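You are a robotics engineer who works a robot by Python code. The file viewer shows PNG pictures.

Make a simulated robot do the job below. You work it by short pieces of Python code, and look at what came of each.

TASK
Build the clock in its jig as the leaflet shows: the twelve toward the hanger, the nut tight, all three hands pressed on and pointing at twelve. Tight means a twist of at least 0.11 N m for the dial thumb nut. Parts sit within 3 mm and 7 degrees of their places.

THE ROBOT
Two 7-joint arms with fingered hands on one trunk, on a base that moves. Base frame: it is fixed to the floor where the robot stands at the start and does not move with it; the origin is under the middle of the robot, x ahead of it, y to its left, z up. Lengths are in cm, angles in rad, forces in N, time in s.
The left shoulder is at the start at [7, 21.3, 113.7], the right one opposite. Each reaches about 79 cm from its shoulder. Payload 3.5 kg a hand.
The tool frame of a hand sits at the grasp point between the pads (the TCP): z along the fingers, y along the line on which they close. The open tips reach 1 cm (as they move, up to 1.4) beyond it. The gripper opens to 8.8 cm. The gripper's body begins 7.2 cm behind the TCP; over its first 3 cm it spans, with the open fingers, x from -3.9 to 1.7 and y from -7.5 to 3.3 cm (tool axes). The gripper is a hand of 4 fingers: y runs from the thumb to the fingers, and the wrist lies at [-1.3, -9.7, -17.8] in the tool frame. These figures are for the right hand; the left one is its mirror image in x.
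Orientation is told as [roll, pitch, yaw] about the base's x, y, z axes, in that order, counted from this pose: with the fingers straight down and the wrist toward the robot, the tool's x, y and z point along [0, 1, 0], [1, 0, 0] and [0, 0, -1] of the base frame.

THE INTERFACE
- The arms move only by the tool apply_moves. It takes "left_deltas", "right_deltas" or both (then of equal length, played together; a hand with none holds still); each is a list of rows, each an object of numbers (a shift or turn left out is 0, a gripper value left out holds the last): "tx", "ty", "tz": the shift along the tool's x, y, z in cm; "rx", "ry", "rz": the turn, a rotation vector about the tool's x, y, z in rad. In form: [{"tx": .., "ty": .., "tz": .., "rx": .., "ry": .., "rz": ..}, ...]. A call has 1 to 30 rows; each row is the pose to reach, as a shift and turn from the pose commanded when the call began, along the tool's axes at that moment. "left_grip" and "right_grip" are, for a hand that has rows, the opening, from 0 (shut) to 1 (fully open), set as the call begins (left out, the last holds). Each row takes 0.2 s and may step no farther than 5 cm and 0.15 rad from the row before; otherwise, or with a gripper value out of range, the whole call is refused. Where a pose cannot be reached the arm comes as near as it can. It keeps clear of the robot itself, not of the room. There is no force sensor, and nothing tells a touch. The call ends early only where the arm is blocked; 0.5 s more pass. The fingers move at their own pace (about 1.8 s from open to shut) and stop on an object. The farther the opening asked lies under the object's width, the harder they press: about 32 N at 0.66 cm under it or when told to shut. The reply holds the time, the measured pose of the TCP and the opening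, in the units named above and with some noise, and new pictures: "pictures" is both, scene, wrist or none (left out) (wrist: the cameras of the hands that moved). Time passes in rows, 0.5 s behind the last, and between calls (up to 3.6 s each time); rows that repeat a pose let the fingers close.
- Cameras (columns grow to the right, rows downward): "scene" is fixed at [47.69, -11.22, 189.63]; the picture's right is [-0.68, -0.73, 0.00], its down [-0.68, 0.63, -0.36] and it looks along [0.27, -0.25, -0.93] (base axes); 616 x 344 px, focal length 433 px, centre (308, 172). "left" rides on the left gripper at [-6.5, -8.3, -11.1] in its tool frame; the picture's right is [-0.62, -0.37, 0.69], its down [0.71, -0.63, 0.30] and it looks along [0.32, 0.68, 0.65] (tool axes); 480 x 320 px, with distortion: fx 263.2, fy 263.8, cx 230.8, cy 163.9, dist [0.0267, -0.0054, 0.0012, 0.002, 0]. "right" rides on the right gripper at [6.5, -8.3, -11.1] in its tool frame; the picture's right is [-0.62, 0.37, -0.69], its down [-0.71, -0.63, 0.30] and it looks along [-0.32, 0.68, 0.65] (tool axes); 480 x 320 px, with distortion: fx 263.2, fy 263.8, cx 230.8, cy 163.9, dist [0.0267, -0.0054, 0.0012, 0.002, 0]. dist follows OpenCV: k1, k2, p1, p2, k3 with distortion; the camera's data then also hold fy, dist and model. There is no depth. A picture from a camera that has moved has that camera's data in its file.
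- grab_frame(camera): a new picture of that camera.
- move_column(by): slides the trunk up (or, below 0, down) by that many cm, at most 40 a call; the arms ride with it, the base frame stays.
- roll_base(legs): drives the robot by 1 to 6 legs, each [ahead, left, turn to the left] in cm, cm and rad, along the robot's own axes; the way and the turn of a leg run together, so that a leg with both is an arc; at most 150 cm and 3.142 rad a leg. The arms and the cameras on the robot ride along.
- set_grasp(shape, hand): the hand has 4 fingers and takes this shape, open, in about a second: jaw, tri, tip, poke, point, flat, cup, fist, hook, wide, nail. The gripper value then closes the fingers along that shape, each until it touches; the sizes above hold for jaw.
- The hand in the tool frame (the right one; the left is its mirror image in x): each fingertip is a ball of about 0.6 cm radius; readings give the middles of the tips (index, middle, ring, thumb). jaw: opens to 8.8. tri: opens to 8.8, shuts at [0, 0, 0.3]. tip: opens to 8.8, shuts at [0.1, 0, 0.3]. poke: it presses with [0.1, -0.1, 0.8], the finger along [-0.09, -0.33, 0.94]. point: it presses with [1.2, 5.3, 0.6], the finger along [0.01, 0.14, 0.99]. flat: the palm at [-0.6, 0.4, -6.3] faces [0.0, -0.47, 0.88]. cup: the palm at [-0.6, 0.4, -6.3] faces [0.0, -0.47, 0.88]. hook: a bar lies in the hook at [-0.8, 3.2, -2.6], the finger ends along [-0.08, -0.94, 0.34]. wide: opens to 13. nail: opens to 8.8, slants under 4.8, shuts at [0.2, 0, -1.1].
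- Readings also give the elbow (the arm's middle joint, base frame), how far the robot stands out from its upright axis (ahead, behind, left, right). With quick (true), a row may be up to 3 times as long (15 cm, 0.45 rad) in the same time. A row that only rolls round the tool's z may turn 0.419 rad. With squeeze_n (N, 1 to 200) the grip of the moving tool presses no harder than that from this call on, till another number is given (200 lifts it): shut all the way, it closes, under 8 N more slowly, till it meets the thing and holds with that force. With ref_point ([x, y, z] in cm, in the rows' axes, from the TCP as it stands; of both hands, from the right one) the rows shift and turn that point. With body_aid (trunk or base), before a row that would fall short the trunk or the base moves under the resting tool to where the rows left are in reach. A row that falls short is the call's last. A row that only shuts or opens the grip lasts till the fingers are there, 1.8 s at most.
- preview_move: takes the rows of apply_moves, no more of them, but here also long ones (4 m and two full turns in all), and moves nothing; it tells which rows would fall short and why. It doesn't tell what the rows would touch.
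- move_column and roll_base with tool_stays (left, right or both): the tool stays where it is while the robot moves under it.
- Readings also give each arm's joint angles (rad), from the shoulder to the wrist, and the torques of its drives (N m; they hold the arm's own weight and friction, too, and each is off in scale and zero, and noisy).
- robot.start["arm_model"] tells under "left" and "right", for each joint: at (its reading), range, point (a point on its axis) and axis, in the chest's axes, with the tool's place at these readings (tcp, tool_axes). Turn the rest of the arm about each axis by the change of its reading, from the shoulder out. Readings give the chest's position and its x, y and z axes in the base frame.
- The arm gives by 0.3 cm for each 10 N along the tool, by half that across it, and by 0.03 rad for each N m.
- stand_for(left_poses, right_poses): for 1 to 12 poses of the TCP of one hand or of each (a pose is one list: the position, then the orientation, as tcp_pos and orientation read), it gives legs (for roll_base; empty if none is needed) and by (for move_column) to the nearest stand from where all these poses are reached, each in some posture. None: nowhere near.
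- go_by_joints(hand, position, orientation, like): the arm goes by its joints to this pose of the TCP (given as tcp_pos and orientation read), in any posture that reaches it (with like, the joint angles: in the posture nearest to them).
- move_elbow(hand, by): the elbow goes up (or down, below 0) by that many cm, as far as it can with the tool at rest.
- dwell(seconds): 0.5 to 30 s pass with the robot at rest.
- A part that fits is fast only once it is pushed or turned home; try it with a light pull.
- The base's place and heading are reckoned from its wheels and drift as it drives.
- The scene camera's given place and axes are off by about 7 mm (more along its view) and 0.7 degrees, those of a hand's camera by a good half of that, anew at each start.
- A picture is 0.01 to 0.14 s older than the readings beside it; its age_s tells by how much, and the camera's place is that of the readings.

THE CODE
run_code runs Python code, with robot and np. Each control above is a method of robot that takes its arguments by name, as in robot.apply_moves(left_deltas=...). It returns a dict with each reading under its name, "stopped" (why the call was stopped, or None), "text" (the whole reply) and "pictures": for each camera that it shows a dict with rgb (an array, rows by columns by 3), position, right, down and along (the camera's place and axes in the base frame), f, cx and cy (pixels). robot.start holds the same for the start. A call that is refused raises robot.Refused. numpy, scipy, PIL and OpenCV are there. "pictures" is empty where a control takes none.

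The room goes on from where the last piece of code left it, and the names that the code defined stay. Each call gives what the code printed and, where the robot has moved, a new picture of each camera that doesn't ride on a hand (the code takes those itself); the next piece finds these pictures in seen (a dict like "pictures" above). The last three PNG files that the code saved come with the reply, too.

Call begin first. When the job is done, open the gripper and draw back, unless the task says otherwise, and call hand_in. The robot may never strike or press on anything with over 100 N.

Request:
begin()

```text
The code runs in /workdir/runs/start0.
time_s: 0.0
left_tcp_pos: [54.02, -4.85, 115.37]
left_orientation: [0.002, 0.001, 0.0]
left_opening: 8.76
left_shape: jaw
left_fingertips: [[-0.52, 4.85, 0.16], [0.85, 5.05, 0.29], [2.29, 4.96, 0.0], [-0.03, -5.01, 0.07]]
left_joint angles: [2.625, -0.192, 0.86, 1.304, 0.885, -0.579, -0.016]
left_joint torques: [10.72, 6.69, 1.02, -6.18, -0.08, 0.64, -0.07]
left_elbow: [22.67, 13.4, 137.39]
right_tcp_pos: [37.56, -41.85, 114.74]
right_orientation: [0.003, 0.001, -0.002]
right_opening: 8.77
right_shape: jaw
right_fingertips: [[0.5, 4.84, 0.21], [-0.85, 5.04, 0.26], [-2.26, 5.01, 0.0], [0.02, -5.09, 0.09]]
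right_joint angles: [2.782, -0.122, -1.34, 1.988, -1.192, -0.447, -0.318]
right_joint torques: [7.52, -3.22, -2.4, -4.67, -0.31, 0.34, 0.04]
right_elbow: [18.21, -20.46, 141.32]
trunk travel left (down, up): [-70.0, 14.0]
robot x, y, heading: [-0.22, 0.29, 0.0]
stands out: [60.3, 26.5, 27.4, 47.6]
chest position: [0.35, -0.17, 113.6]
chest axes: [[1.0, 0.0, -0.0025], [0.0, 1.0, 0.0013], [0.0025, -0.0013, 1.0]]
at 0 s; pictures: scene
```

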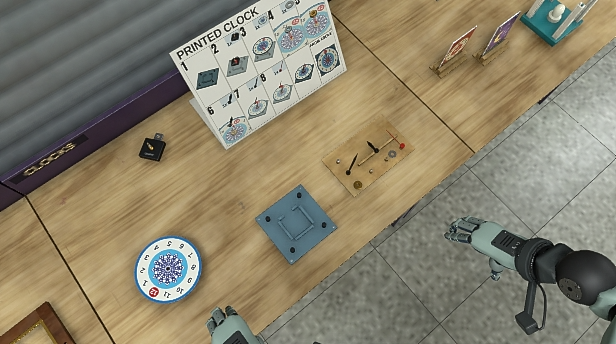

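```python
from PIL import Image
import cv2, json
print(robot.start.keys())
print(robot.start['arm_model'])
def save(p,name,scale=1,crop=None):
    im=Image.fromarray(p['rgb'] if isinstance(p,dict) else p)
    if crop: im=im.crop(crop)
    if scale!=1: im=im.resize((int(im.width*scale),int(im.height*scale)),Image.BICUBIC)
    im.save(name)
r=robot.grab_frame(camera='scene'); print(r.keys()); p=r['pictures']['scene']; print({k:v for k,v in p.items() if k!='rgb'})
save(p,'s.png',5,(160,0,360,160))
for c in ['left','right']:
    r=robot.grab_frame(camera=c); q=r['pictures'][c]; save(q,c+'.png',2); print({k:v for k,v in q.items() if k!='rgb'})
```

```text
dict_keys(['stopped', 'text', 'time_s', 'left_tcp_pos', 'left_orientation', 'left_opening', 'left_shape', 'left_fingertips', 'left_joint angles', 'left_joint torques', 'left_elbow', 'right_tcp_pos', 'right_orientation', 'right_opening', 'right_shape', 'right_fingertips', 'right_joint angles', 'right_joint torques', 'right_elbow', 'trunk travel left (down, up)', 'robot x, y, heading', 'stands out', 'chest position', 'chest axes', 'pictures', 'arm_model'])
{'left': {'at': [2.62498, -0.19111, 0.8608, 1.30428, 0.88471, -0.57997, -0.01501], 'range': [[-1.15192, 2.96706], [-0.40143, 2.56563], [-2.56563, 2.56563], [0.03491, 2.51327], [-1.46608, 1.46608], [-2.00713, 2.00713], [-3.00197, 3.00197]], 'point': [[6.72, 14.69, 0.01], [6.72, 21.44, 0.0], [10.99, 19.77, 7.57], [22.4, 13.71, 23.95], [36.8, -3.28, 22.15], [43.62, -3.22, 19.73], [46.94, -3.23, 15.35]], 'axis': [[0.0, -1.0, 0.0013], [-0.8708, 0.0007, 0.4917], [-0.4828, 0.1889, -0.8551], [0.7212, 0.6396, -0.2659], [0.3349, 0.014, 0.9421], [0.0122, -0.9999, 0.0105], [-0.6046, 0.001, 0.7965]], 'slides': [False, False, False, False, False, False, False], 'tcp': [53.37, -4.5, 1.98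], 'tool_axes': [[-0.0003, 1.0, -0.0014], [1.0, 0.0003, 0.0035], [0.0035, -0.0014, -1.0]]}, 'right': {'at': [2.78188, -0.12182, -1.34111, 1.9888, -1.19171, -0.44698, -0.31748], 'range': [[-1.15192, 2.96706], [-0.40143, 2.56563], [-2.56563, 2.56563], [0.03491, 2.51327], [-1.46608, 1.46608], [-2.00713, 2.00713], [-3.00197, 3.00197]], 'point': [[6.72, -14.39, 0.05], [6.72, -21.14, 0.06], [9.79, -20.05, 8.29], [17.69, -20.31, 27.59], [20.95, -41.79, 22.39], [27.26, -42.78, 18.99], [30.58, -42.78, 14.61]], 'axis': [[0.0, -1.0, 0.0013], [0.9369, -0.0005, -0.3496], [0.347, 0.1229, 0.9298], [0.9026, 0.2255, -0.3667], [-0.4205, 0.28, -0.863], [-0.2486, -0.9504, -0.1872], [0.6051, -0.0014, -0.7962]], 'slides': [False, False, False, False, False, False, False], 'tcp': [37.02, -41.55, 1.25], 'tool_axes': [[0.0001, 1.0, -0.0017], [1.0, -0.0001, 0.0041], [0.0041, -0.0017, -1.0]]}}
dict_keys(['stopped', 'text', 'taken', 'pictures'])
{'position': array([ 47.69, -11.22, 189.63]), 'right': array([-0.6807, -0.7326,  0.    ]), 'down': array([-0.683 ,  0.6346, -0.3618]), 'along': array([ 0.265 , -0.2462, -0.9323]), 'f': 433.3, 'cx': 308.0, 'cy': 172.0, 'age_s': 0.105}
{'position': array([ 45.69, -11.25, 126.47]), 'right': array([-0.3682, -0.62  , -0.6928]), 'down': array([-0.631 ,  0.7139, -0.3035]), 'along': array([ 0.6828,  0.3254, -0.6541]), 'f': 263.2, 'cx': 230.8, 'cy': 163.9, 'fy': 263.8, 'dist': array([ 0.0267, -0.0054,  0.0012,  0.002 ,  0.    ]), 'model': 'radial', 'age_s': 0.103}
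{'position': array([ 29.34, -35.33, 125.74]), 'right': array([ 0.3681, -0.6222,  0.691 ]), 'down': array([-0.6322, -0.7124, -0.3046]), 'along': array([ 0.6818, -0.3247, -0.6555]), 'f': 263.2, 'cx': 230.8, 'cy': 163.9, 'fy': 263.8, 'dist': array([ 0.0267, -0.0054,  0.0012,  0.002 ,  0.    ]), 'model': 'radial', 'age_s': 0.093}
at 0 s; pictures: s.png, left.png, right.png
```

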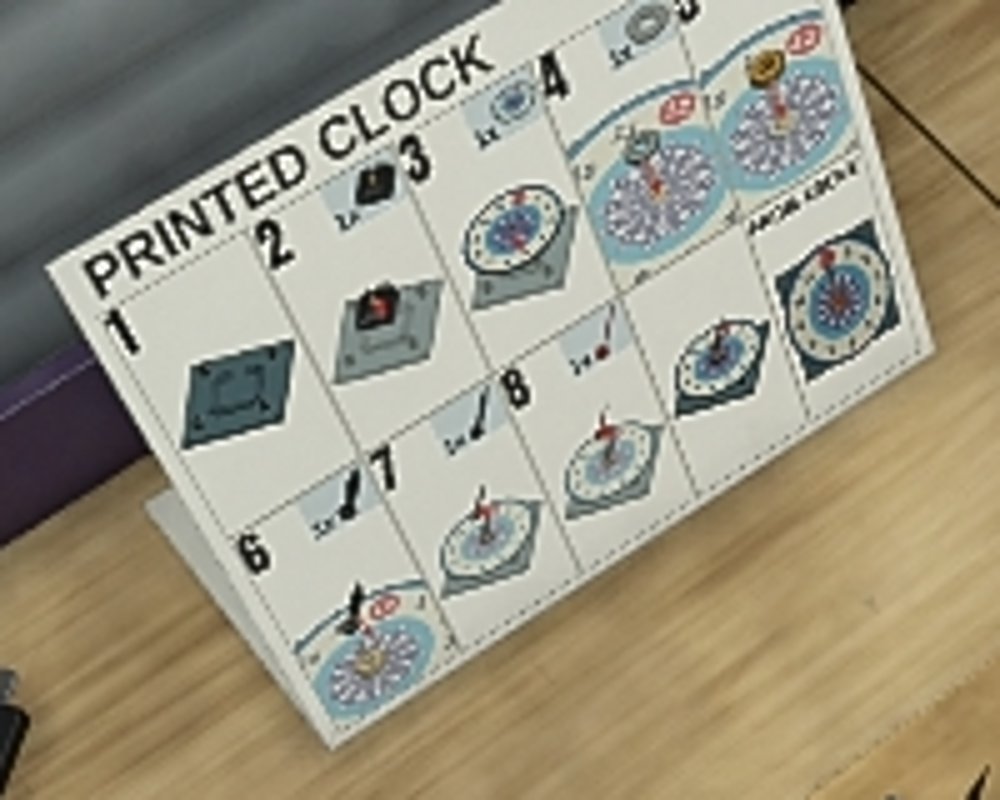

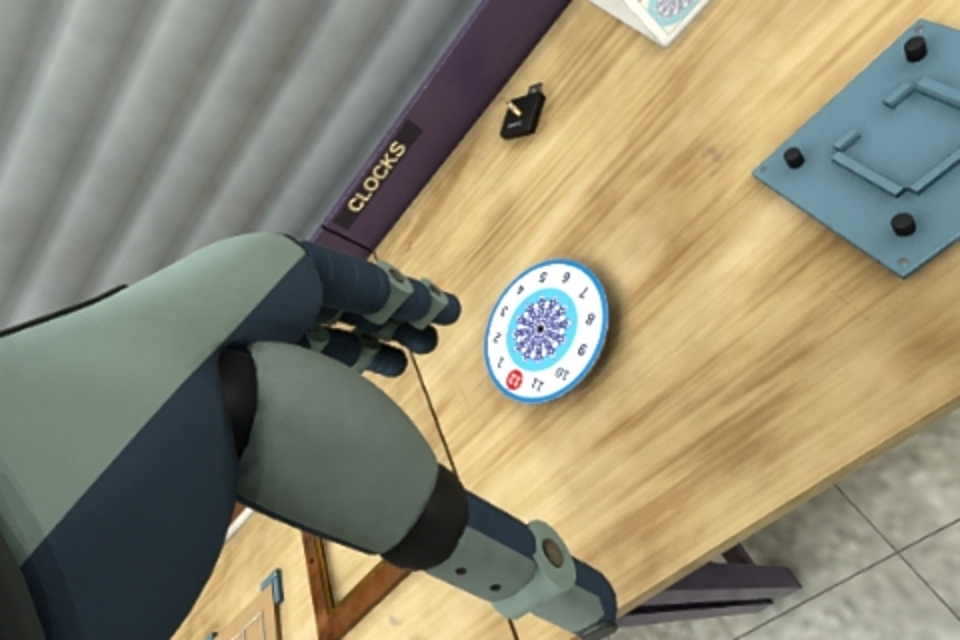

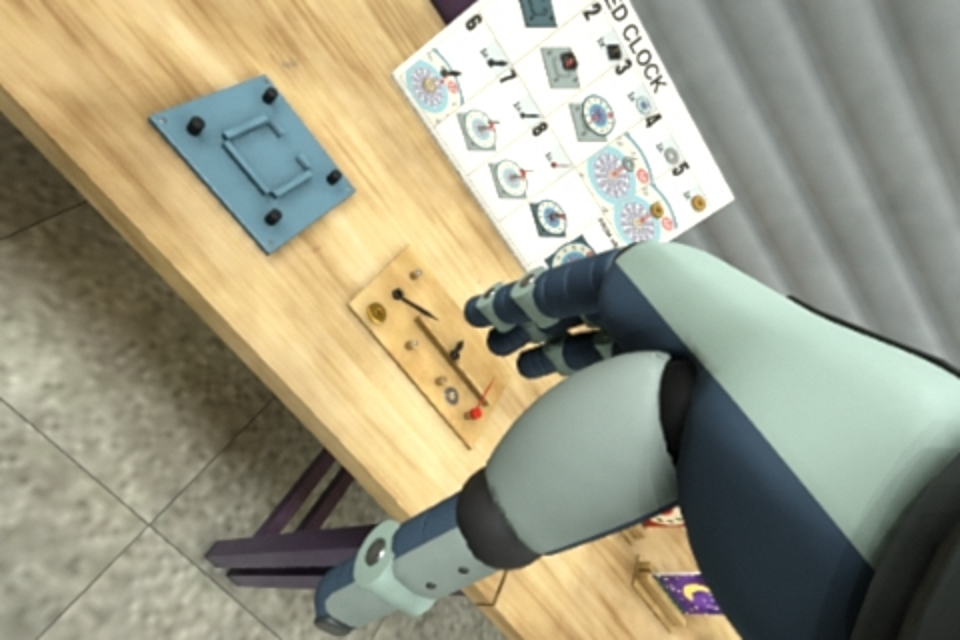

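```python
from scipy.spatial.transform import Rotation as Rot
np.set_printoptions(precision=3,suppress=True,linewidth=160)
def Kd(p):
    return np.array([[p['f'],0,p['cx']],[0,p.get('fy',p['f']),p['cy']],[0,0,1.]]), np.array(p.get('dist',np.zeros(5)),float)
def camR(p): return np.array([p['right'],p['down'],p['along']]).T
def ray(p,uv):
    K,d=Kd(p); n=cv2.undistortPoints(np.array([[uv]],float),K,d)[0,0]
    v=camR(p)@np.array([n[0],n[1],1]); return np.array(p['position'],float),v/np.linalg.norm(v)
def onz(p,uv,z):
    o,v=ray(p,uv); return o+v*(z-o[2])/v[2]
def proj(p,X):
    X=np.atleast_2d(np.array(X,float)); c=(X-p['position'])@camR(p); K,d=Kd(p)
    return cv2.projectPoints(c,np.zeros(3),np.zeros(3),K,d)[0][:,0].squeeze()
def tri(obs):
    A=np.zeros((3,3));b=np.zeros(3);L=[]
    for p,uv in obs:
        o,v=ray(p,uv);M=np.eye(3)-np.outer(v,v);A+=M;b+=M@o;L.append((M,o))
    X=np.linalg.solve(A,b); return X,[round(float(np.linalg.norm(M@(X-o))),2) for M,o in L]
def grab(c): return robot.grab_frame(camera=c)['pictures'][c]
S0=grab('scene');L0=grab('left');R0=grab('right')
h=lambda u,v:(u/2-.25,v/2-.25)
print(tri([(S0,(301,184)),(R0,h(355,191))]))
print(tri([(S0,(255,218)),(R0,h(265,74)),(L0,h(753,174))]))
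print(tri([(S0,(291,264)),(R0,h(150,118)),(L0,h(904,277))]))
print(tri([(S0,(337,226)),(R0,h(268,254))]))
print(tri([(S0,(301,184)),(R0,h(355,191)),(L0,h(921,19))]))
print('dial',tri([(S0,(168,269)),(L0,h(540,328))]))
print('mov',tri([(S0,(152,149)),(L0,h(522,115))]))
print('nut',tri([(S0,(358,185)),(R0,h(376,313))]))
print('sec',tri([(S0,(402,146)),(R0,h(476,413))]))
save(S0,'a.png',8,(315,105,420,205)); save(S0,'b.png',5,(120,120,350,320))
```

```text
(array([ 77.265, -36.148,  81.207]), [0.02, 0.02])
(array([ 77.906, -21.318,  81.619]), [0.49, 0.29, 0.69])
(array([ 62.829, -20.347,  81.601]), [0.62, 0.17, 0.71])
(array([ 62.644, -35.228,  80.391]), [0.16, 0.16])
(array([ 76.651, -36.292,  81.857]), [0.52, 0.18, 0.6])
dial (array([83.252,  2.834, 81.238]), [0.13, 0.13])
mov (array([112.837, -13.407,  80.727]), [0.26, 0.26])
nut (array([ 66.765, -47.096,  81.281]), [0.07, 0.07])
sec (array([ 66.214, -63.492,  82.833]), [0.27, 0.27])
at 0 s; pictures: a.png, b.png
```

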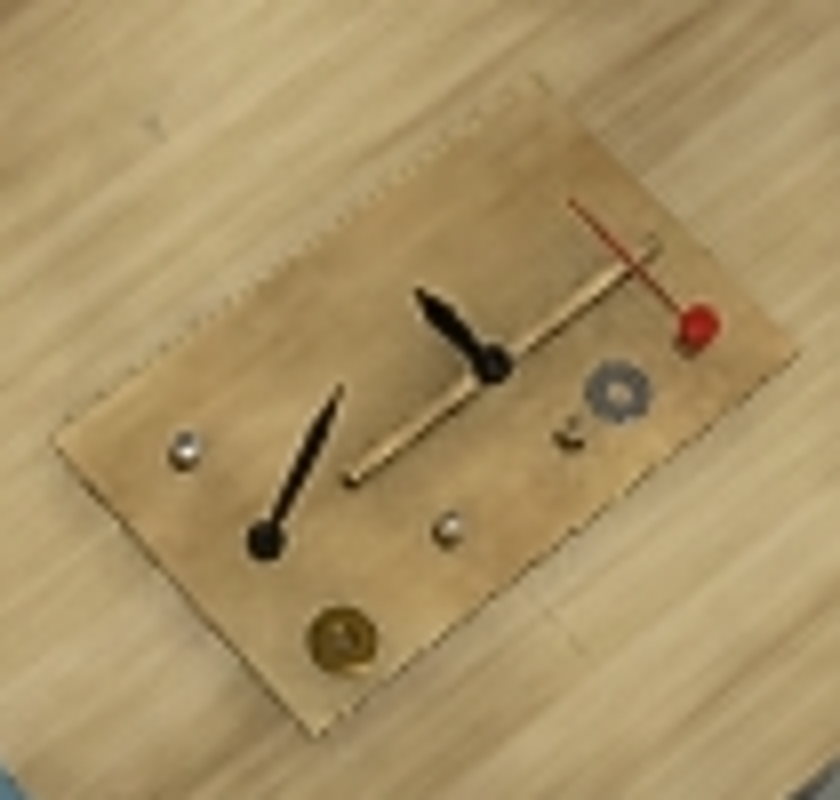

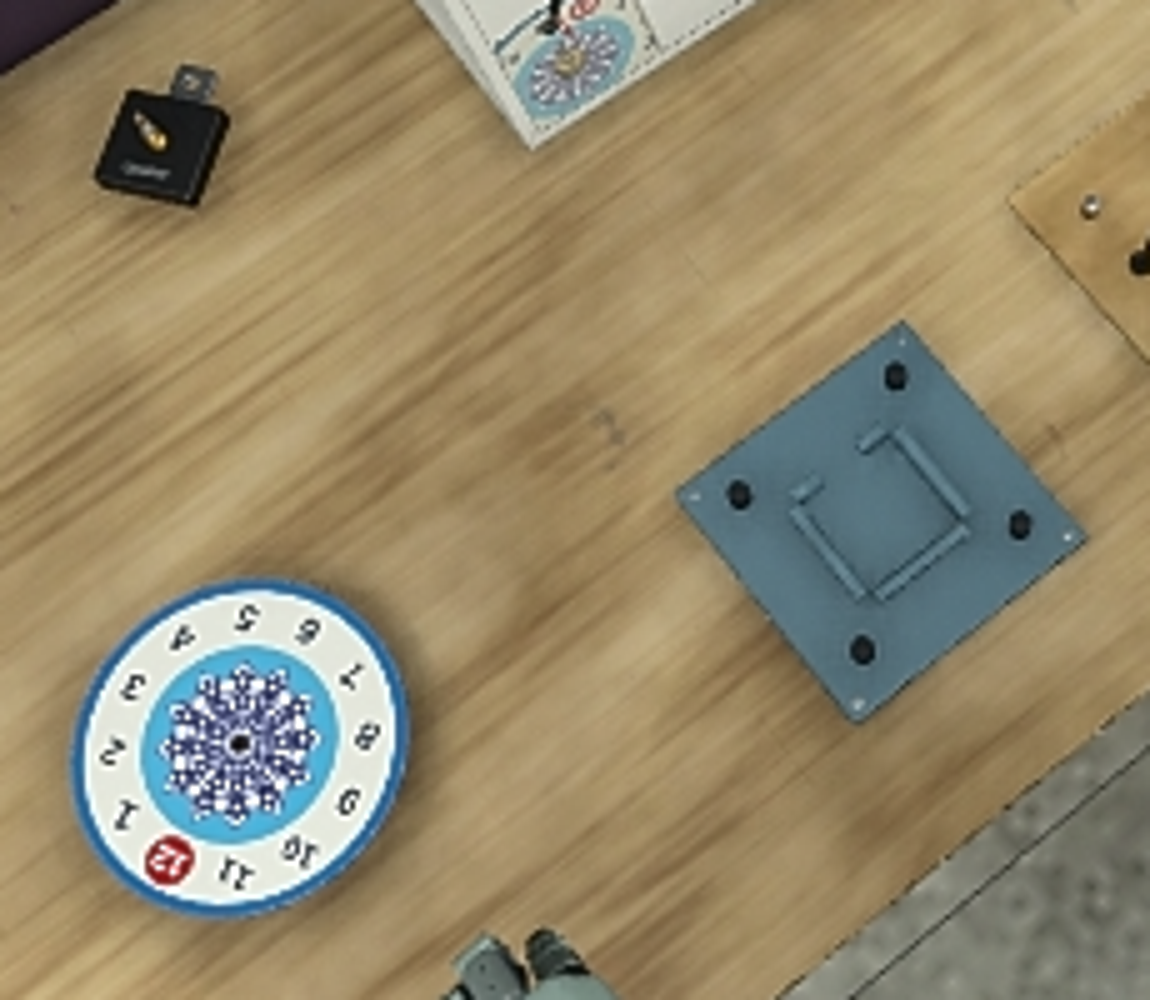

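```python
RZ0=np.array([[0,1,0],[1,0,0],[0,0,-1.]]).T
def o2R(o): return Rot.from_euler('xyz',o).as_matrix()@RZ0
def R2o(R): return Rot.from_matrix(R@RZ0.T).as_euler('xyz')
ST=dict(robot.start)
def upd(r):
    for k,v in r.items():
        if k not in('pictures',): ST[k]=v
    if r.get('stopped'): print('STOPPED:',r['stopped'])
    return r
def pose(h): return np.array(ST[h+'_tcp_pos'],float),o2R(ST[h+'_orientation'])
for n,uv in dict(e1=(258,337),e2=(475,153),e3=(400,215),lf1=(226,149),lf2=(346,70),back=(100,141),trA=(322,160),trB=(354,197),trC=(415,149),trD=(382,114)).items(): print(n,onz(S0,uv,80.3))
print(onz(L0,h(666,45),80.3),onz(R0,h(393,74),80.3))
print(tri([(S0,(226,149)),(R0,h(393,74)),(L0,h(666,45))]))
print(robot.stand_for(left_poses=[[112,-13,82,0,0,0]])['text'])
print(robot.stand_for(right_poses=[[112,-13,82,0,0,0]])['text'])
print(robot.stand_for(right_poses=[[70,-28,84,0,0,0],[66,-63,82,0,0,0],[66,-47,82,0,0,0]])['text'])
```

```text
e1 [56.217 -3.047 80.3  ]
e2 [ 51.579 -77.596  80.3  ]
e3 [ 53.64  -49.474  80.3  ]
lf1 [ 99.185 -28.132  80.3  ]
lf2 [ 94.936 -70.566  80.3  ]
back [124.961  -3.974  80.3  ]
trA [ 78.739 -45.295  80.3  ]
trB [ 65.277 -44.18   80.3  ]
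trC [ 63.634 -66.394  80.3  ]
trD [ 77.398 -67.657  80.3  ]
[ 99.168 -29.003  80.3  ] [100.316 -27.837  80.3  ]
(array([ 98.372, -28.209,  81.418]), [0.37, 0.2, 0.55])
legs: [[52.5, -22.5, 0.0]]
by: 0.0
legs: [[45.0, -7.5, 0.0], [0.0, 0.0, 0.262]]
by: -10.0
legs: [[15.0, -15.0, 0.0]]
by: 0.0
at 0 s; pictures: scene
```

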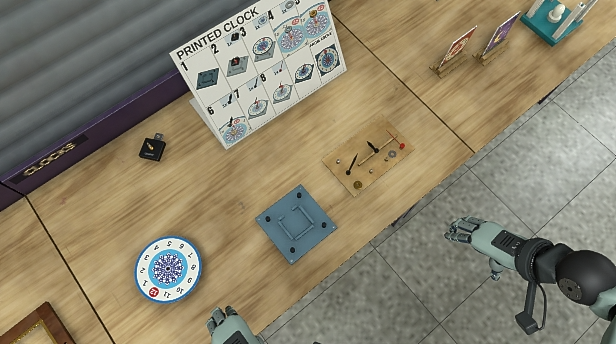

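```python
print('legL',onz(L0,h(800,590),0),onz(L0,h(790,570),0),onz(L0,h(730,560),0))
print('legR',onz(R0,h(210,555),0),onz(R0,h(225,575),0),onz(R0,h(330,455),0))
print('legS',onz(S0,(393,226),0),onz(S0,(415,208),0))
CMD={}
def sync(hd):
    CMD[hd]=pose(hd)
sync('left');sync('right')
def rowfor(hd,P,R,base=None):
    p0,R0_=base or CMD[hd]
    t=R0_.T@(np.array(P)-p0); rv=Rot.from_matrix(R0_.T@R).as_rotvec()
    return dict(tx=float(t[0]),ty=float(t[1]),tz=float(t[2]),rx=float(rv[0]),ry=float(rv[1]),rz=float(rv[2]))
def interp(p0,Ra,P,R,step=3.0,astep=0.12,nmin=1):
    P=np.array(P,float); rv=Rot.from_matrix(Ra.T@R).as_rotvec()
    n=max(nmin,int(np.ceil(max(np.linalg.norm(P-p0)/step,np.linalg.norm(rv)/astep))))
    return [(p0+(P-p0)*i/n,Ra@Rot.from_rotvec(rv*i/n).as_matrix()) for i in range(1,n+1)]
def play(hd,path,grip=None,**kw):
    r=None
    for i in range(0,len(path),30):
        seg=path[i:i+30]
        a={hd+'_deltas':[rowfor(hd,P,R) for P,R in seg]}
        if grip is not None: a[hd+'_grip']=float(grip)
        r=upd(robot.apply_moves(**a,**kw))
        CMD[hd]=seg[-1]
        p,R=pose(hd); e=np.linalg.norm(p-seg[-1][0]); ea=Rot.from_matrix(R.T@seg[-1][1]).magnitude()
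        if r['stopped'] or e>1.0 or ea>0.06:
            print('  !! err',round(e,2),round(ea,3),r['text'][:400]); 
            if r['stopped']: sync(hd)
            return r
    return r
def move(hd,P=None,R=None,step=3.0,astep=0.12,grip=None,hold=0,**kw):
    p0,Ra=CMD[hd]
    if P is None:P=p0
    if R is None:R=Ra
    R=np.array(R,float)
    if R.shape==(3,):R=o2R(R)
    path=interp(p0,Ra,P,R,step,astep); path+= [path[-1]]*hold
    return play(hd,path,grip,**kw)
def prev(hd,P,R):
    R=np.array(R,float)
    if R.shape==(3,):R=o2R(R)
    return robot.preview_move(**{hd+'_deltas':[rowfor(hd,P,R)]})['text']
def show(hd):
    print(hd,ST[hd+'_tcp_pos'],ST[hd+'_orientation'],'open',ST[hd+'_opening'],'q',ST[hd+'_joint angles'],'elb',ST[hd+'_elbow'],'t',ST['time_s'])
print(prev('right',[55,-35,110],[0,-0.3,0.3]))
```

```text
legL [60.439 17.626  0.   ] [63.809 16.61   0.   ] [70.839 24.88   0.   ]
legR [ 56.204 -72.808   0.   ] [ 54.903 -78.126   0.   ] [ 90.468 -82.661   0.   ]
legS [ 56.682 -71.526   0.   ] [ 55.604 -84.991   0.   ]
every row is in reach
right fingertips at the last pose, as now bent (base frame): [[59.3, -33.0, 111.2], [59.8, -34.3, 111.2], [60.1, -35.6, 111.4], [50.4, -36.3, 108.4]]
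at 0 s; pictures: scene
```

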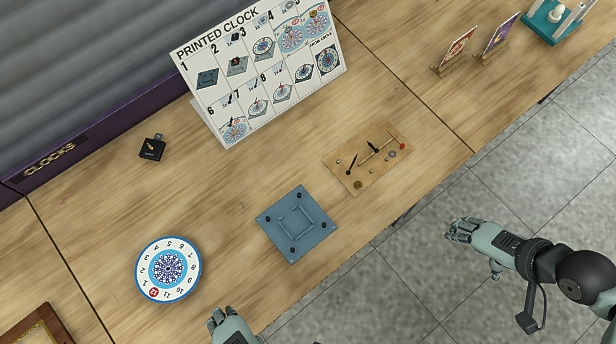

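```python
r=upd(robot.roll_base(legs=[[20,-22,0]])); print(r['text']); sync('left');sync('right')
L1=grab('left');R1=grab('right');save(L1,'left.png',2);save(R1,'right.png',2)
```

```text
time_s: 2.5
left_tcp_pos: [73.82, -27.11, 115.23]
left_orientation: [0.005, 0.004, 0.005]
left_opening: 8.76
left_shape: jaw
left_fingertips: [[-0.52, 4.85, 0.16], [0.85, 5.05, 0.29], [2.29, 4.96, 0.0], [-0.03, -5.01, 0.07]]
left_joint angles: [2.625, -0.194, 0.859, 1.3, 0.885, -0.585, -0.017]
left_joint torques: [11.38, 7.49, 1.25, -6.05, -0.01, 0.73, -0.02]
left_elbow: [42.48, -8.83, 137.76]
right_tcp_pos: [57.63, -64.25, 114.52]
right_orientation: [0.004, 0.002, 0.001]
right_opening: 8.77
right_shape: jaw
right_fingertips: [[0.5, 4.84, 0.21], [-0.85, 5.04, 0.26], [-2.26, 5.01, 0.0], [0.02, -5.09, 0.09]]
right_joint angles: [2.782, -0.12, -1.34, 1.986, -1.192, -0.449, -0.316]
right_joint torques: [8.26, -3.95, -2.73, -4.5, -0.42, 0.27, 0.0]
right_elbow: [37.82, -43.02, 140.98]
trunk travel left (down, up): [-70.0, 14.0]
robot x, y, heading: [20.23, -22.39, 0.001]
stands out: [60.5, 26.5, 27.2, 47.8]
chest position: [20.15, -22.68, 113.69]
chest axes: [[1.0, 0.0037, -0.0035], [-0.0037, 1.0, 0.0026], [0.0035, -0.0026, 1.0]]
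at 2 s; pictures: scene, left.png, right.png
```

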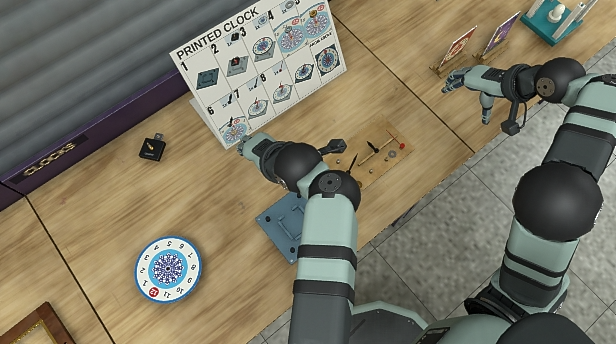

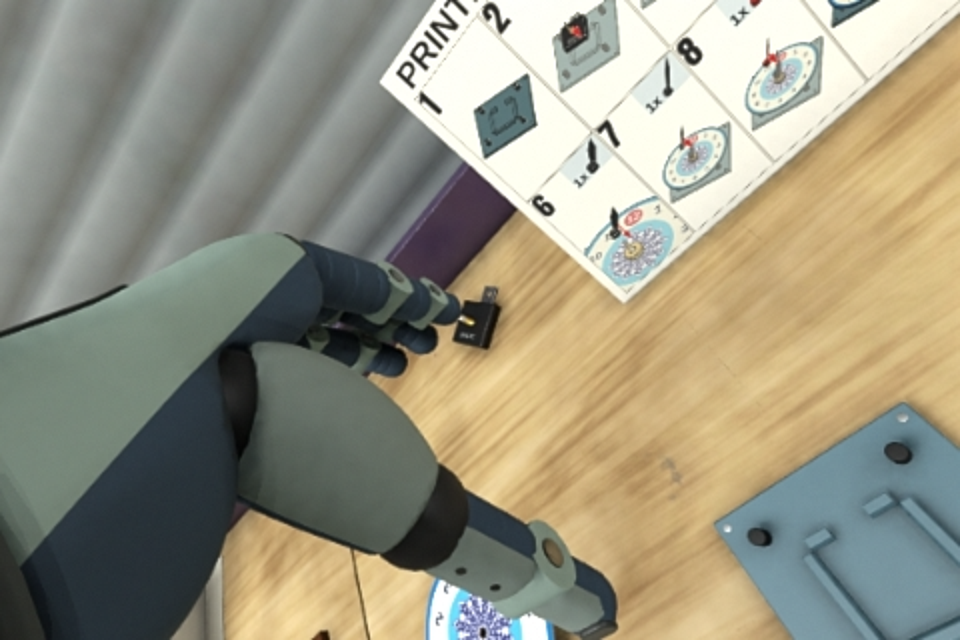

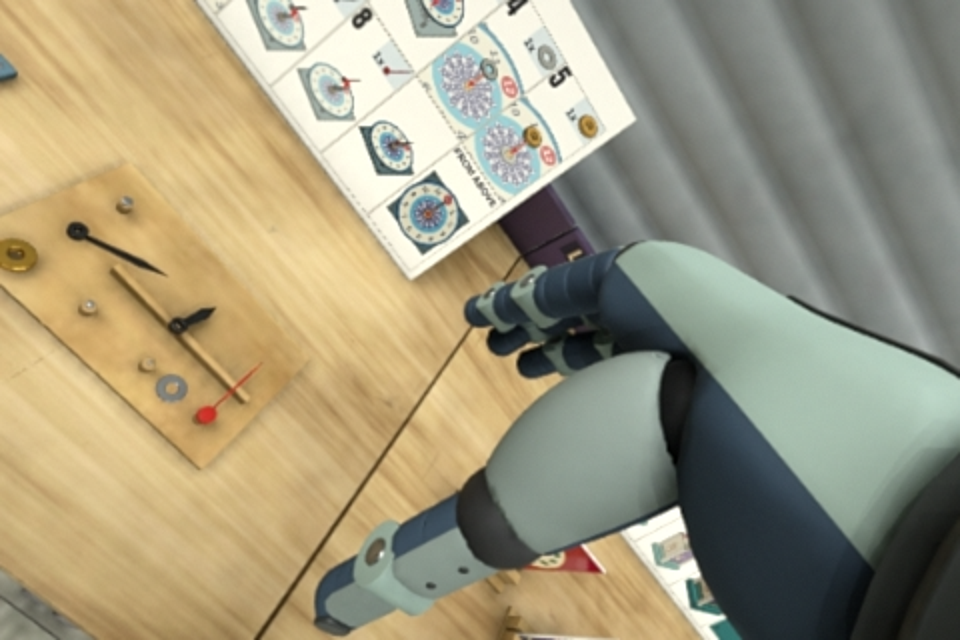

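```python
def sample(p,X,interp_=cv2.INTER_CUBIC):
    H,W,_=X.shape
    c=(X.reshape(-1,3)-p['position'])@camR(p); K,d=Kd(p)
    z=np.maximum(c[:,2],1e-3); x=c[:,0]/z;y=c[:,1]/z;r2=x*x+y*y
    k=1+d[0]*r2+d[1]*r2*r2
    xd=x*k+2*d[2]*x*y+d[3]*(r2+2*x*x); yd=y*k+d[2]*(r2+2*y*y)+2*d[3]*x*y
    u=K[0,0]*xd+K[0,2];v=K[1,1]*yd+K[1,2]
    bad=(r2>4)|(c[:,2]<0.1);u[bad]=-10;v[bad]=-10
    return cv2.remap(p['rgb'],u.reshape(H,W).astype('f4'),v.reshape(H,W).astype('f4'),interp_)
def ortho(p,c,half,n=800,grid=1.0,name=None,marks=()):
    """top view on plane z=c[2]; up=+x, left=+y"""
    s=np.linspace(half,-half,n); X=np.zeros((n,n,3)); X[...,0]=c[0]+s[:,None]; X[...,1]=c[1]+s[None,:]; X[...,2]=c[2]
    im=sample(p,X).copy()
    f=lambda x,y:(int(round((c[1]+half-y)/(2*half)*(n-1))),int(round((c[0]+half-x)/(2*half)*(n-1))))
    if grid:
        for x in np.arange(np.ceil((c[0]-half)/grid)*grid,c[0]+half,grid):
            v=f(x,0)[1]; cv2.line(im,(0,v),(10,v),(255,0,0),1); cv2.putText(im,f'{x:g}',(12,v+4),0,0.4,(255,0,0),1)
        for y in np.arange(np.ceil((c[1]-half)/grid)*grid,c[1]+half,grid):
            u=f(0,y)[0]; cv2.line(im,(u,0),(u,10),(255,0,0),1); cv2.putText(im,f'{y:g}',(u-12,22),0,0.4,(255,0,0),1)
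    for m in marks: cv2.drawMarker(im,f(m[0],m[1]),(0,255,0),cv2.MARKER_CROSS,14,1)
    if name: Image.fromarray(im).save(name)
    return im
def virt(p,target,fov=60,n=900,up=(0,0,1),name=None,marks=(),m=None):
    """upright virtual pinhole view toward target; returns a camera dict"""
    a=np.array(target,float)-p['position'];a/=np.linalg.norm(a); r=np.cross(a,up);r/=np.linalg.norm(r);d=np.cross(a,r)
    m=m or n
    f=n/2/np.tan(np.radians(fov/2)); u,v=np.meshgrid(np.arange(n)-n/2,np.arange(m)-m/2)
    X=p['position']+10*(a+u[...,None]/f*r+v[...,None]/f*d)
    im=sample(p,X).copy(); q=dict(rgb=im,position=p['position'],right=r,down=d,along=a,f=f,cx=n/2,cy=m/2)
    im2=im.copy()
    for mk in marks:
        cv2.drawMarker(im2,tuple(int(round(t)) for t in proj(q,mk)),(0,255,0),cv2.MARKER_CROSS,14,1)
    if name: Image.fromarray(im2).save(name)
    return q
move('left',[62,5,115]);
print(prev('right',[84,-50,103],[0,-0.35,0.35]))
move('right',[70,-55,112],[0,-0.2,0.2]);move('right',[82,-52,105],[0,-0.35,0.35]);show('right')
R2=grab('right');save(R2,'right.png',2); virt(R2,[102,-49,91],90,1100,name='v.png',m=800);
```

```text
every row is in reach
right fingertips at the last pose, as now bent (base frame): [[87.9, -47.6, 104.6], [88.5, -48.8, 104.6], [88.9, -50.2, 104.8], [79.4, -51.3, 101.3]]
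right [81.83, -51.74, 105.12] [-0.003, -0.343, 0.354] open 8.77 q [2.339, -0.026, -0.782, 1.574, -1.072, 0.197, -0.234] elb [49.63, -44.84, 132.61] t 9.7
at 10 s; pictures: scene, right.png, v.png
```

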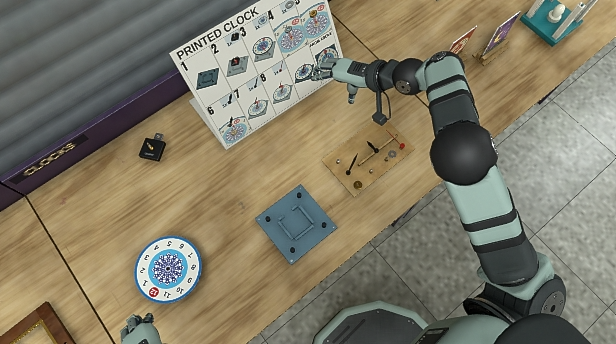

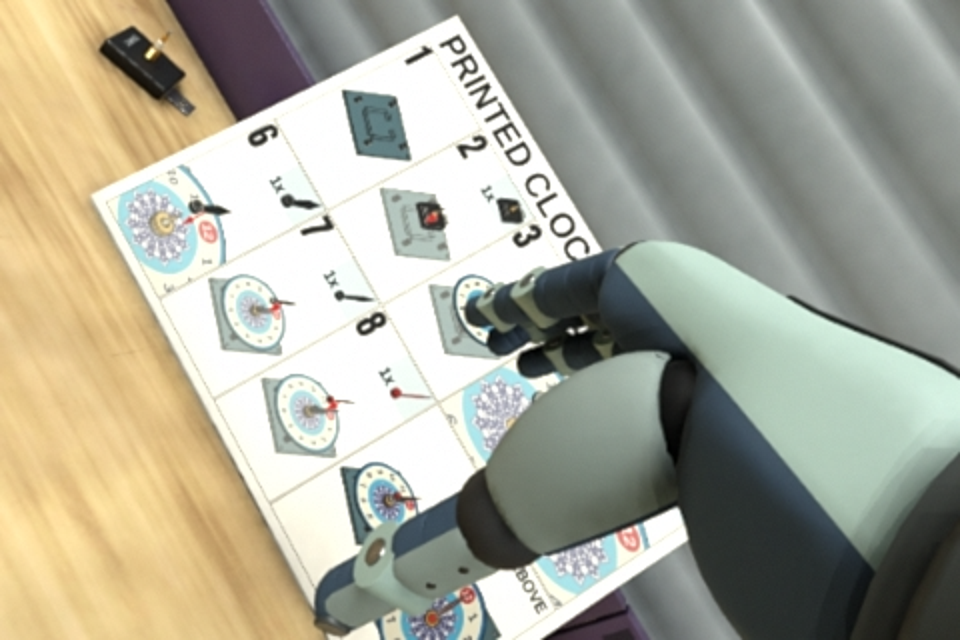

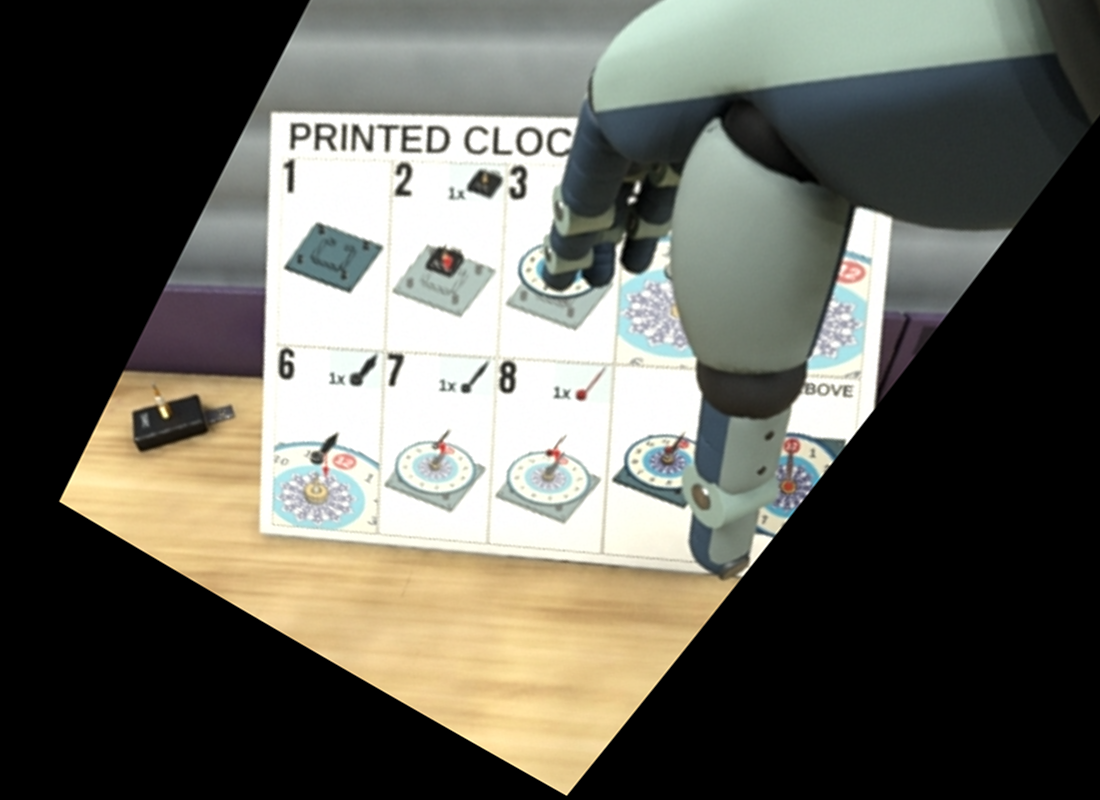

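```python
print(prev('right',[88,-70,101],[0,-0.35,0.15]))
move('right',[86,-69,102],[0,-0.35,0.15]);show('right')
R3=grab('right'); virt(R3,[101,-58,91],70,1100,name='v.png',m=1000);
move('right',[88,-50,102],[0,-0.35,0.15]);show('right')
R4=grab('right'); virt(R4,[103,-40,91],70,1100,name='v2.png',m=1000);
```

```text
every row is in reach
right fingertips at the last pose, as now bent (base frame): [[92.3, -68.4, 102.7], [92.6, -69.8, 102.6], [92.8, -71.2, 102.9], [83.2, -70.4, 99.4]]
right [85.85, -68.69, 102.1] [-0.002, -0.348, 0.152] open 8.77 q [2.101, 0.391, -0.78, 0.963, -0.972, 0.049, -0.031] elb [50.75, -56.57, 125.21] t 12.1
right [87.79, -49.43, 102.14] [-0.004, -0.348, 0.152] open 8.77 q [2.236, -0.134, -0.654, 1.456, -0.716, 0.253, 0.098] elb [51.47, -41.37, 130.06] t 14.2
at 14 s; pictures: scene, v.png, v2.png
```

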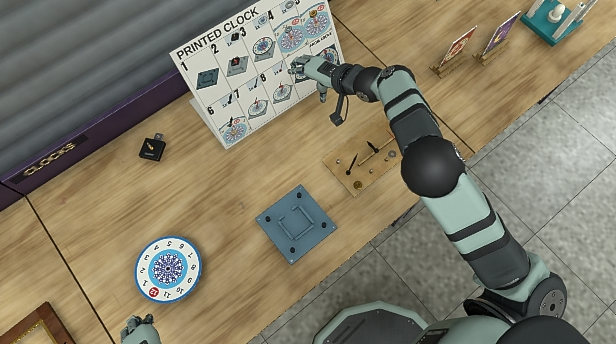

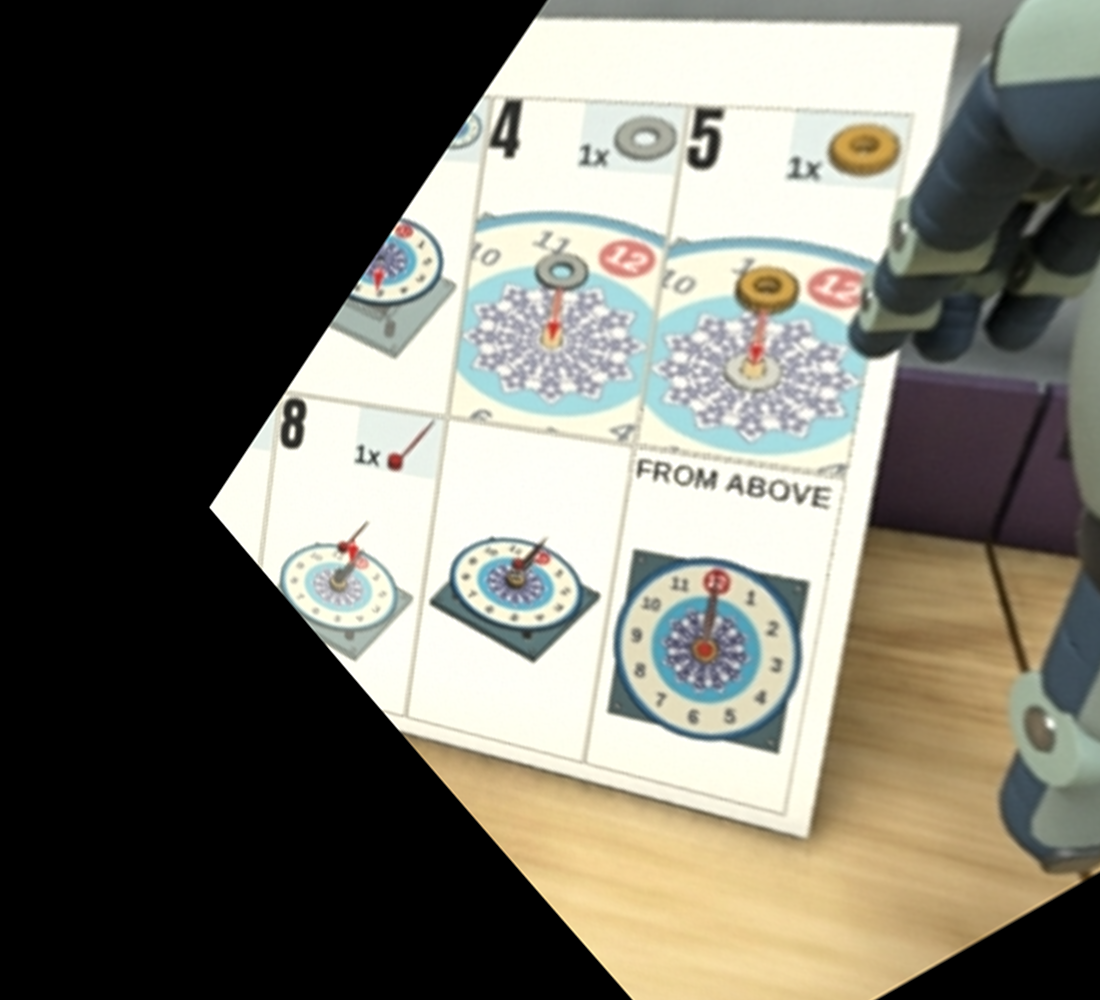

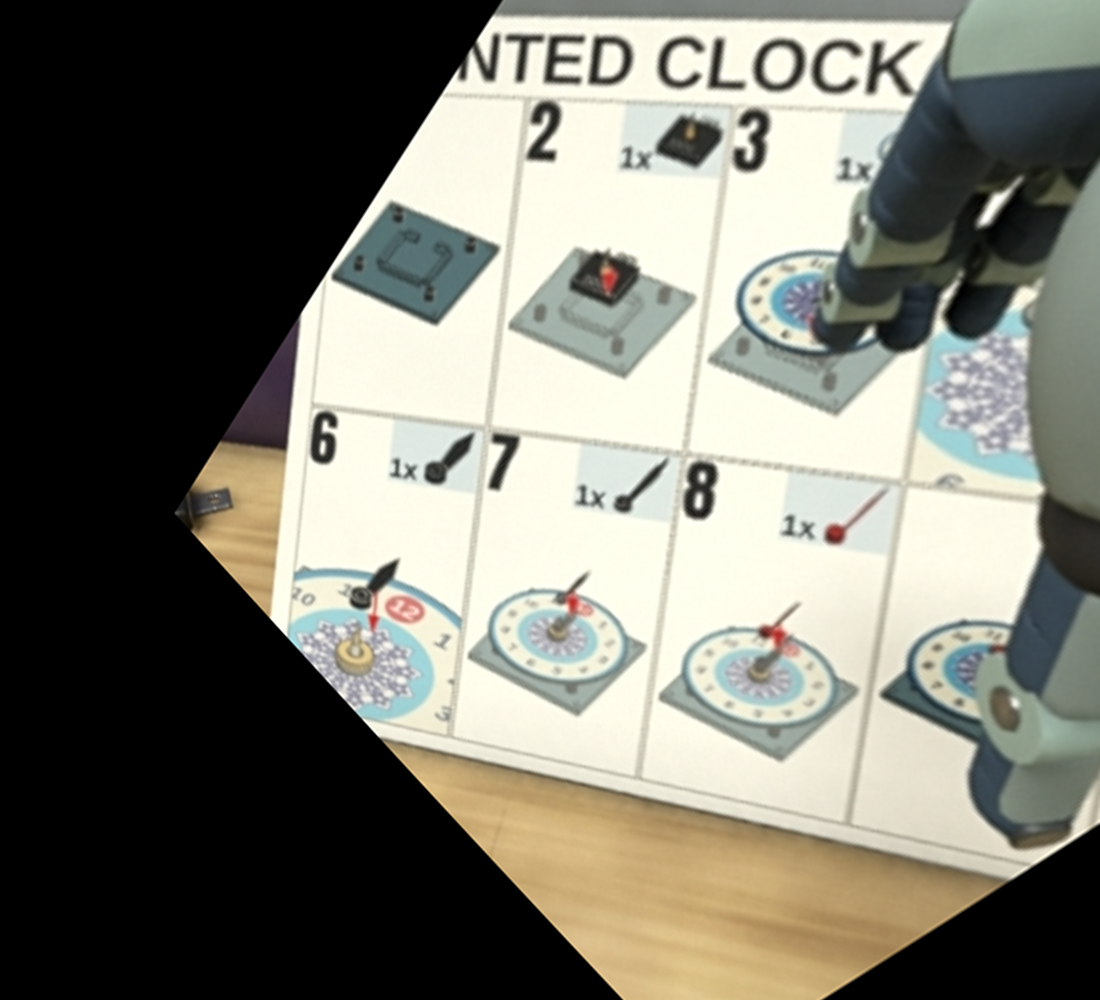

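```python
VIEWS={'left':[],'right':[]}
def snap(hd):
    r=upd(robot.dwell(seconds=0.5))
    p=grab(hd); p['tcp']=pose(hd); p['hand']=hd; p['base']=list(ST['robot x, y, heading']); p['q']=list(ST[hd+'_joint angles']); VIEWS[hd].append(p); return p
move('right',[72,-56,100],[0,0,0]); move('right',[70,-57,90],[0,0,0]); show('right')
T1=snap('right'); save(T1,'right.png',2)
move('right',[68,-66,89],[0,0,0]); show('right')
T2=snap('right'); save(T2,'right2.png',2)
ortho(T2,[70,-58,81],12,1000,2,'o.png');
```

```text
right [69.7, -56.79, 90.22] [0.0, -0.001, 0.002] open 8.77 q [2.215, -0.093, -0.782, 1.977, -0.824, 0.29, -0.202] elb [51.72, -42.81, 129.86] t 17.8
right [67.74, -65.85, 89.05] [0.0, -0.001, 0.002] open 8.77 q [2.168, 0.185, -0.894, 1.82, -0.927, 0.202, -0.384] elb [51.4, -51.05, 128.27] t 20.3
at 21 s; pictures: scene, right.png, right2.png, o.png
```

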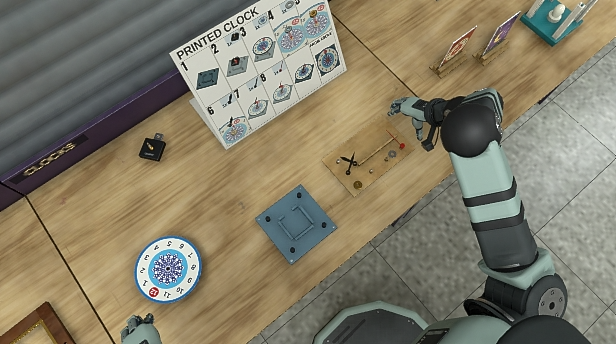

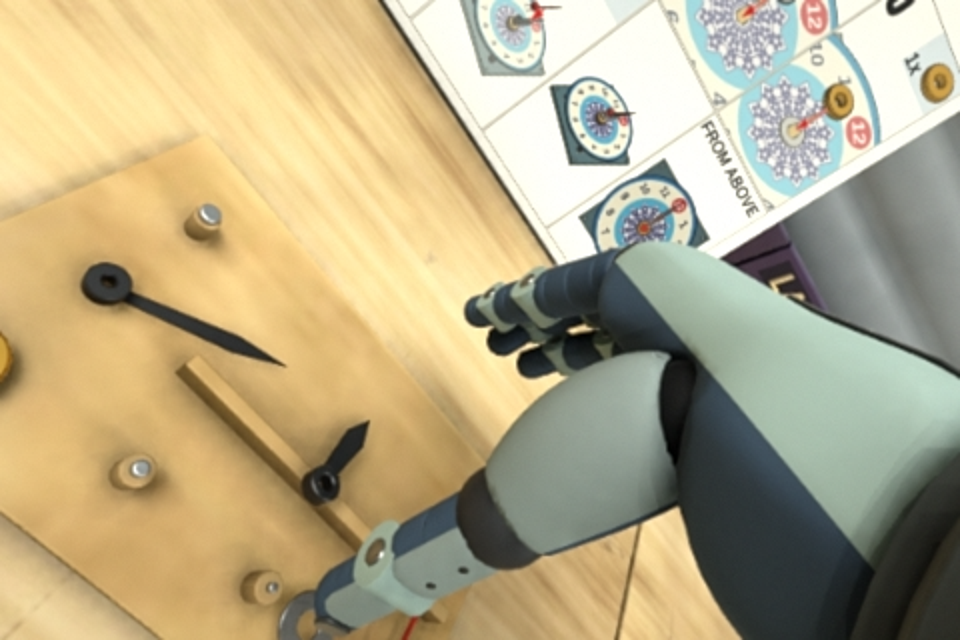

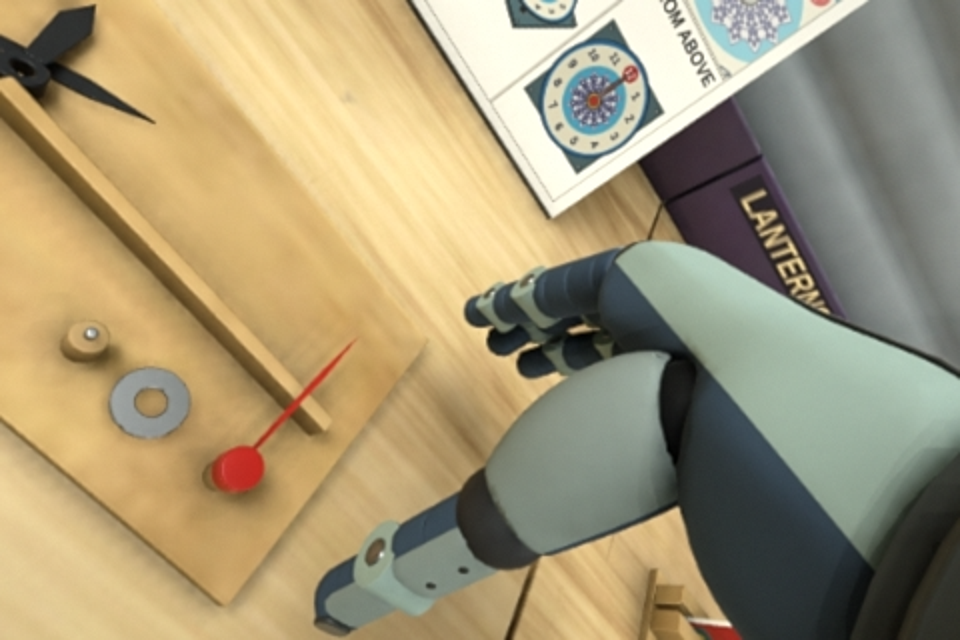

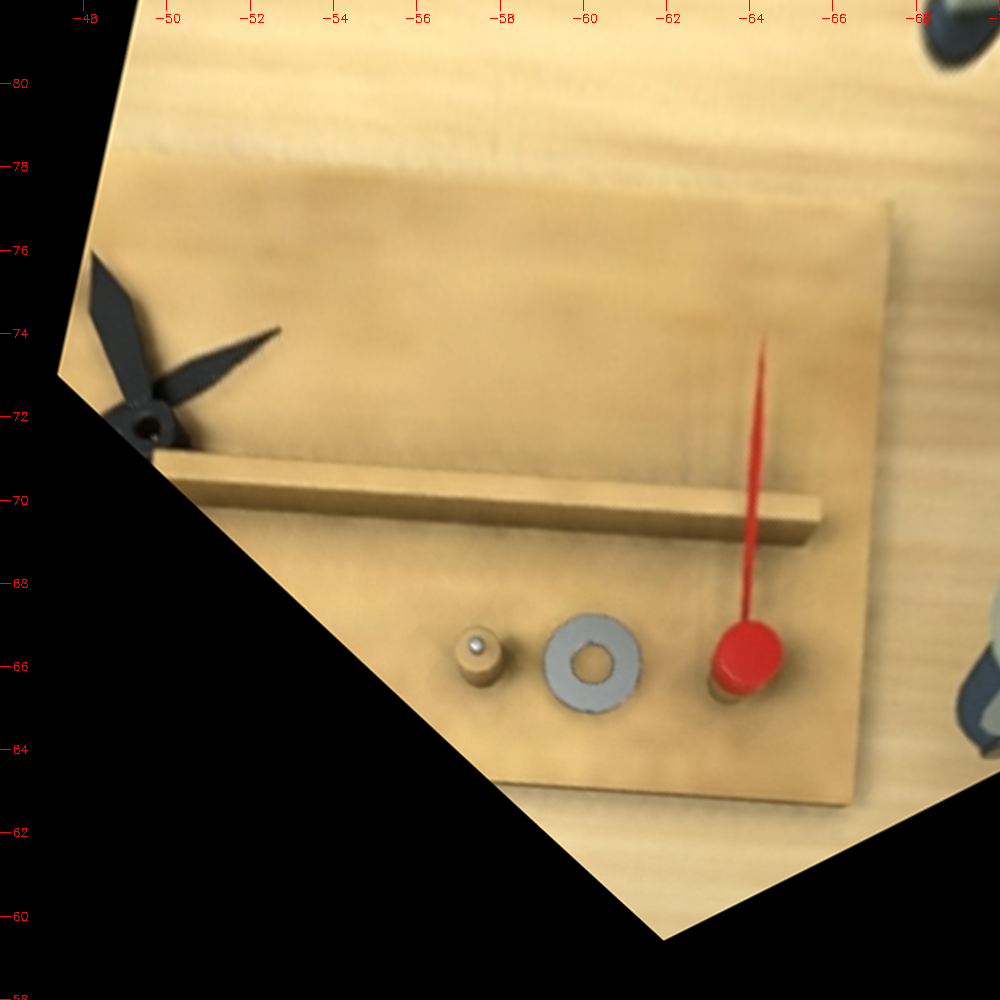

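```python
print(ST['text'])
move('right',[70,-52,92],[0,0,0]); show('right')
T3=snap('right'); save(T3,'right.png',2)
ortho(T3,[71,-50,81],8,900,1,'o.png');
S1=grab('scene'); save(S1,'a.png',8,(315,105,420,205))
```

```text
time_s: 20.8
left_tcp_pos: [61.77, 5.36, 115.05]
left_orientation: [0.003, 0.001, 0.005]
left_opening: 8.76
left_shape: jaw
left_fingertips: [[-0.52, 4.85, 0.16], [0.85, 5.05, 0.29], [2.29, 4.96, 0.0], [-0.03, -5.01, 0.07]]
left_joint angles: [2.981, 0.946, 0.853, 2.114, 1.302, -0.325, -0.517]
left_joint torques: [5.91, -5.2, 4.27, -4.76, -0.55, 0.57, -0.07]
left_elbow: [31.41, 21.59, 132.3]
right_tcp_pos: [67.76, -65.82, 89.07]
right_orientation: [0.0, -0.001, 0.002]
right_opening: 8.77
right_shape: jaw
right_fingertips: [[0.5, 4.84, 0.21], [-0.85, 5.04, 0.26], [-2.26, 5.01, 0.0], [0.02, -5.09, 0.09]]
right_joint angles: [2.168, 0.183, -0.892, 1.82, -0.927, 0.202, -0.382]
right_joint torques: [13.5, -3.09, -3.28, -2.83, -0.4, 0.35, 0.04]
right_elbow: [51.4, -51.05, 128.27]
trunk travel left (down, up): [-70.0, 14.0]
robot x, y, heading: [20.23, -22.39, 0.001]
stands out: [54.3, 26.5, 51.4, 50.3]
chest position: [20.03, -22.27, 113.7]
chest axes: [[1.0, 0.0038, -0.0026], [-0.0038, 1.0, 0.0001], [0.0026, 0.0, 1.0]]
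right [69.77, -51.63, 91.96] [-0.002, -0.001, 0.002] open 8.77 q [2.32, -0.225, -0.681, 2.07, -0.733, 0.281, -0.099] elb [49.69, -38.82, 131.59] t 22.7
at 23 s; pictures: scene, right.png, o.png, a.png
```

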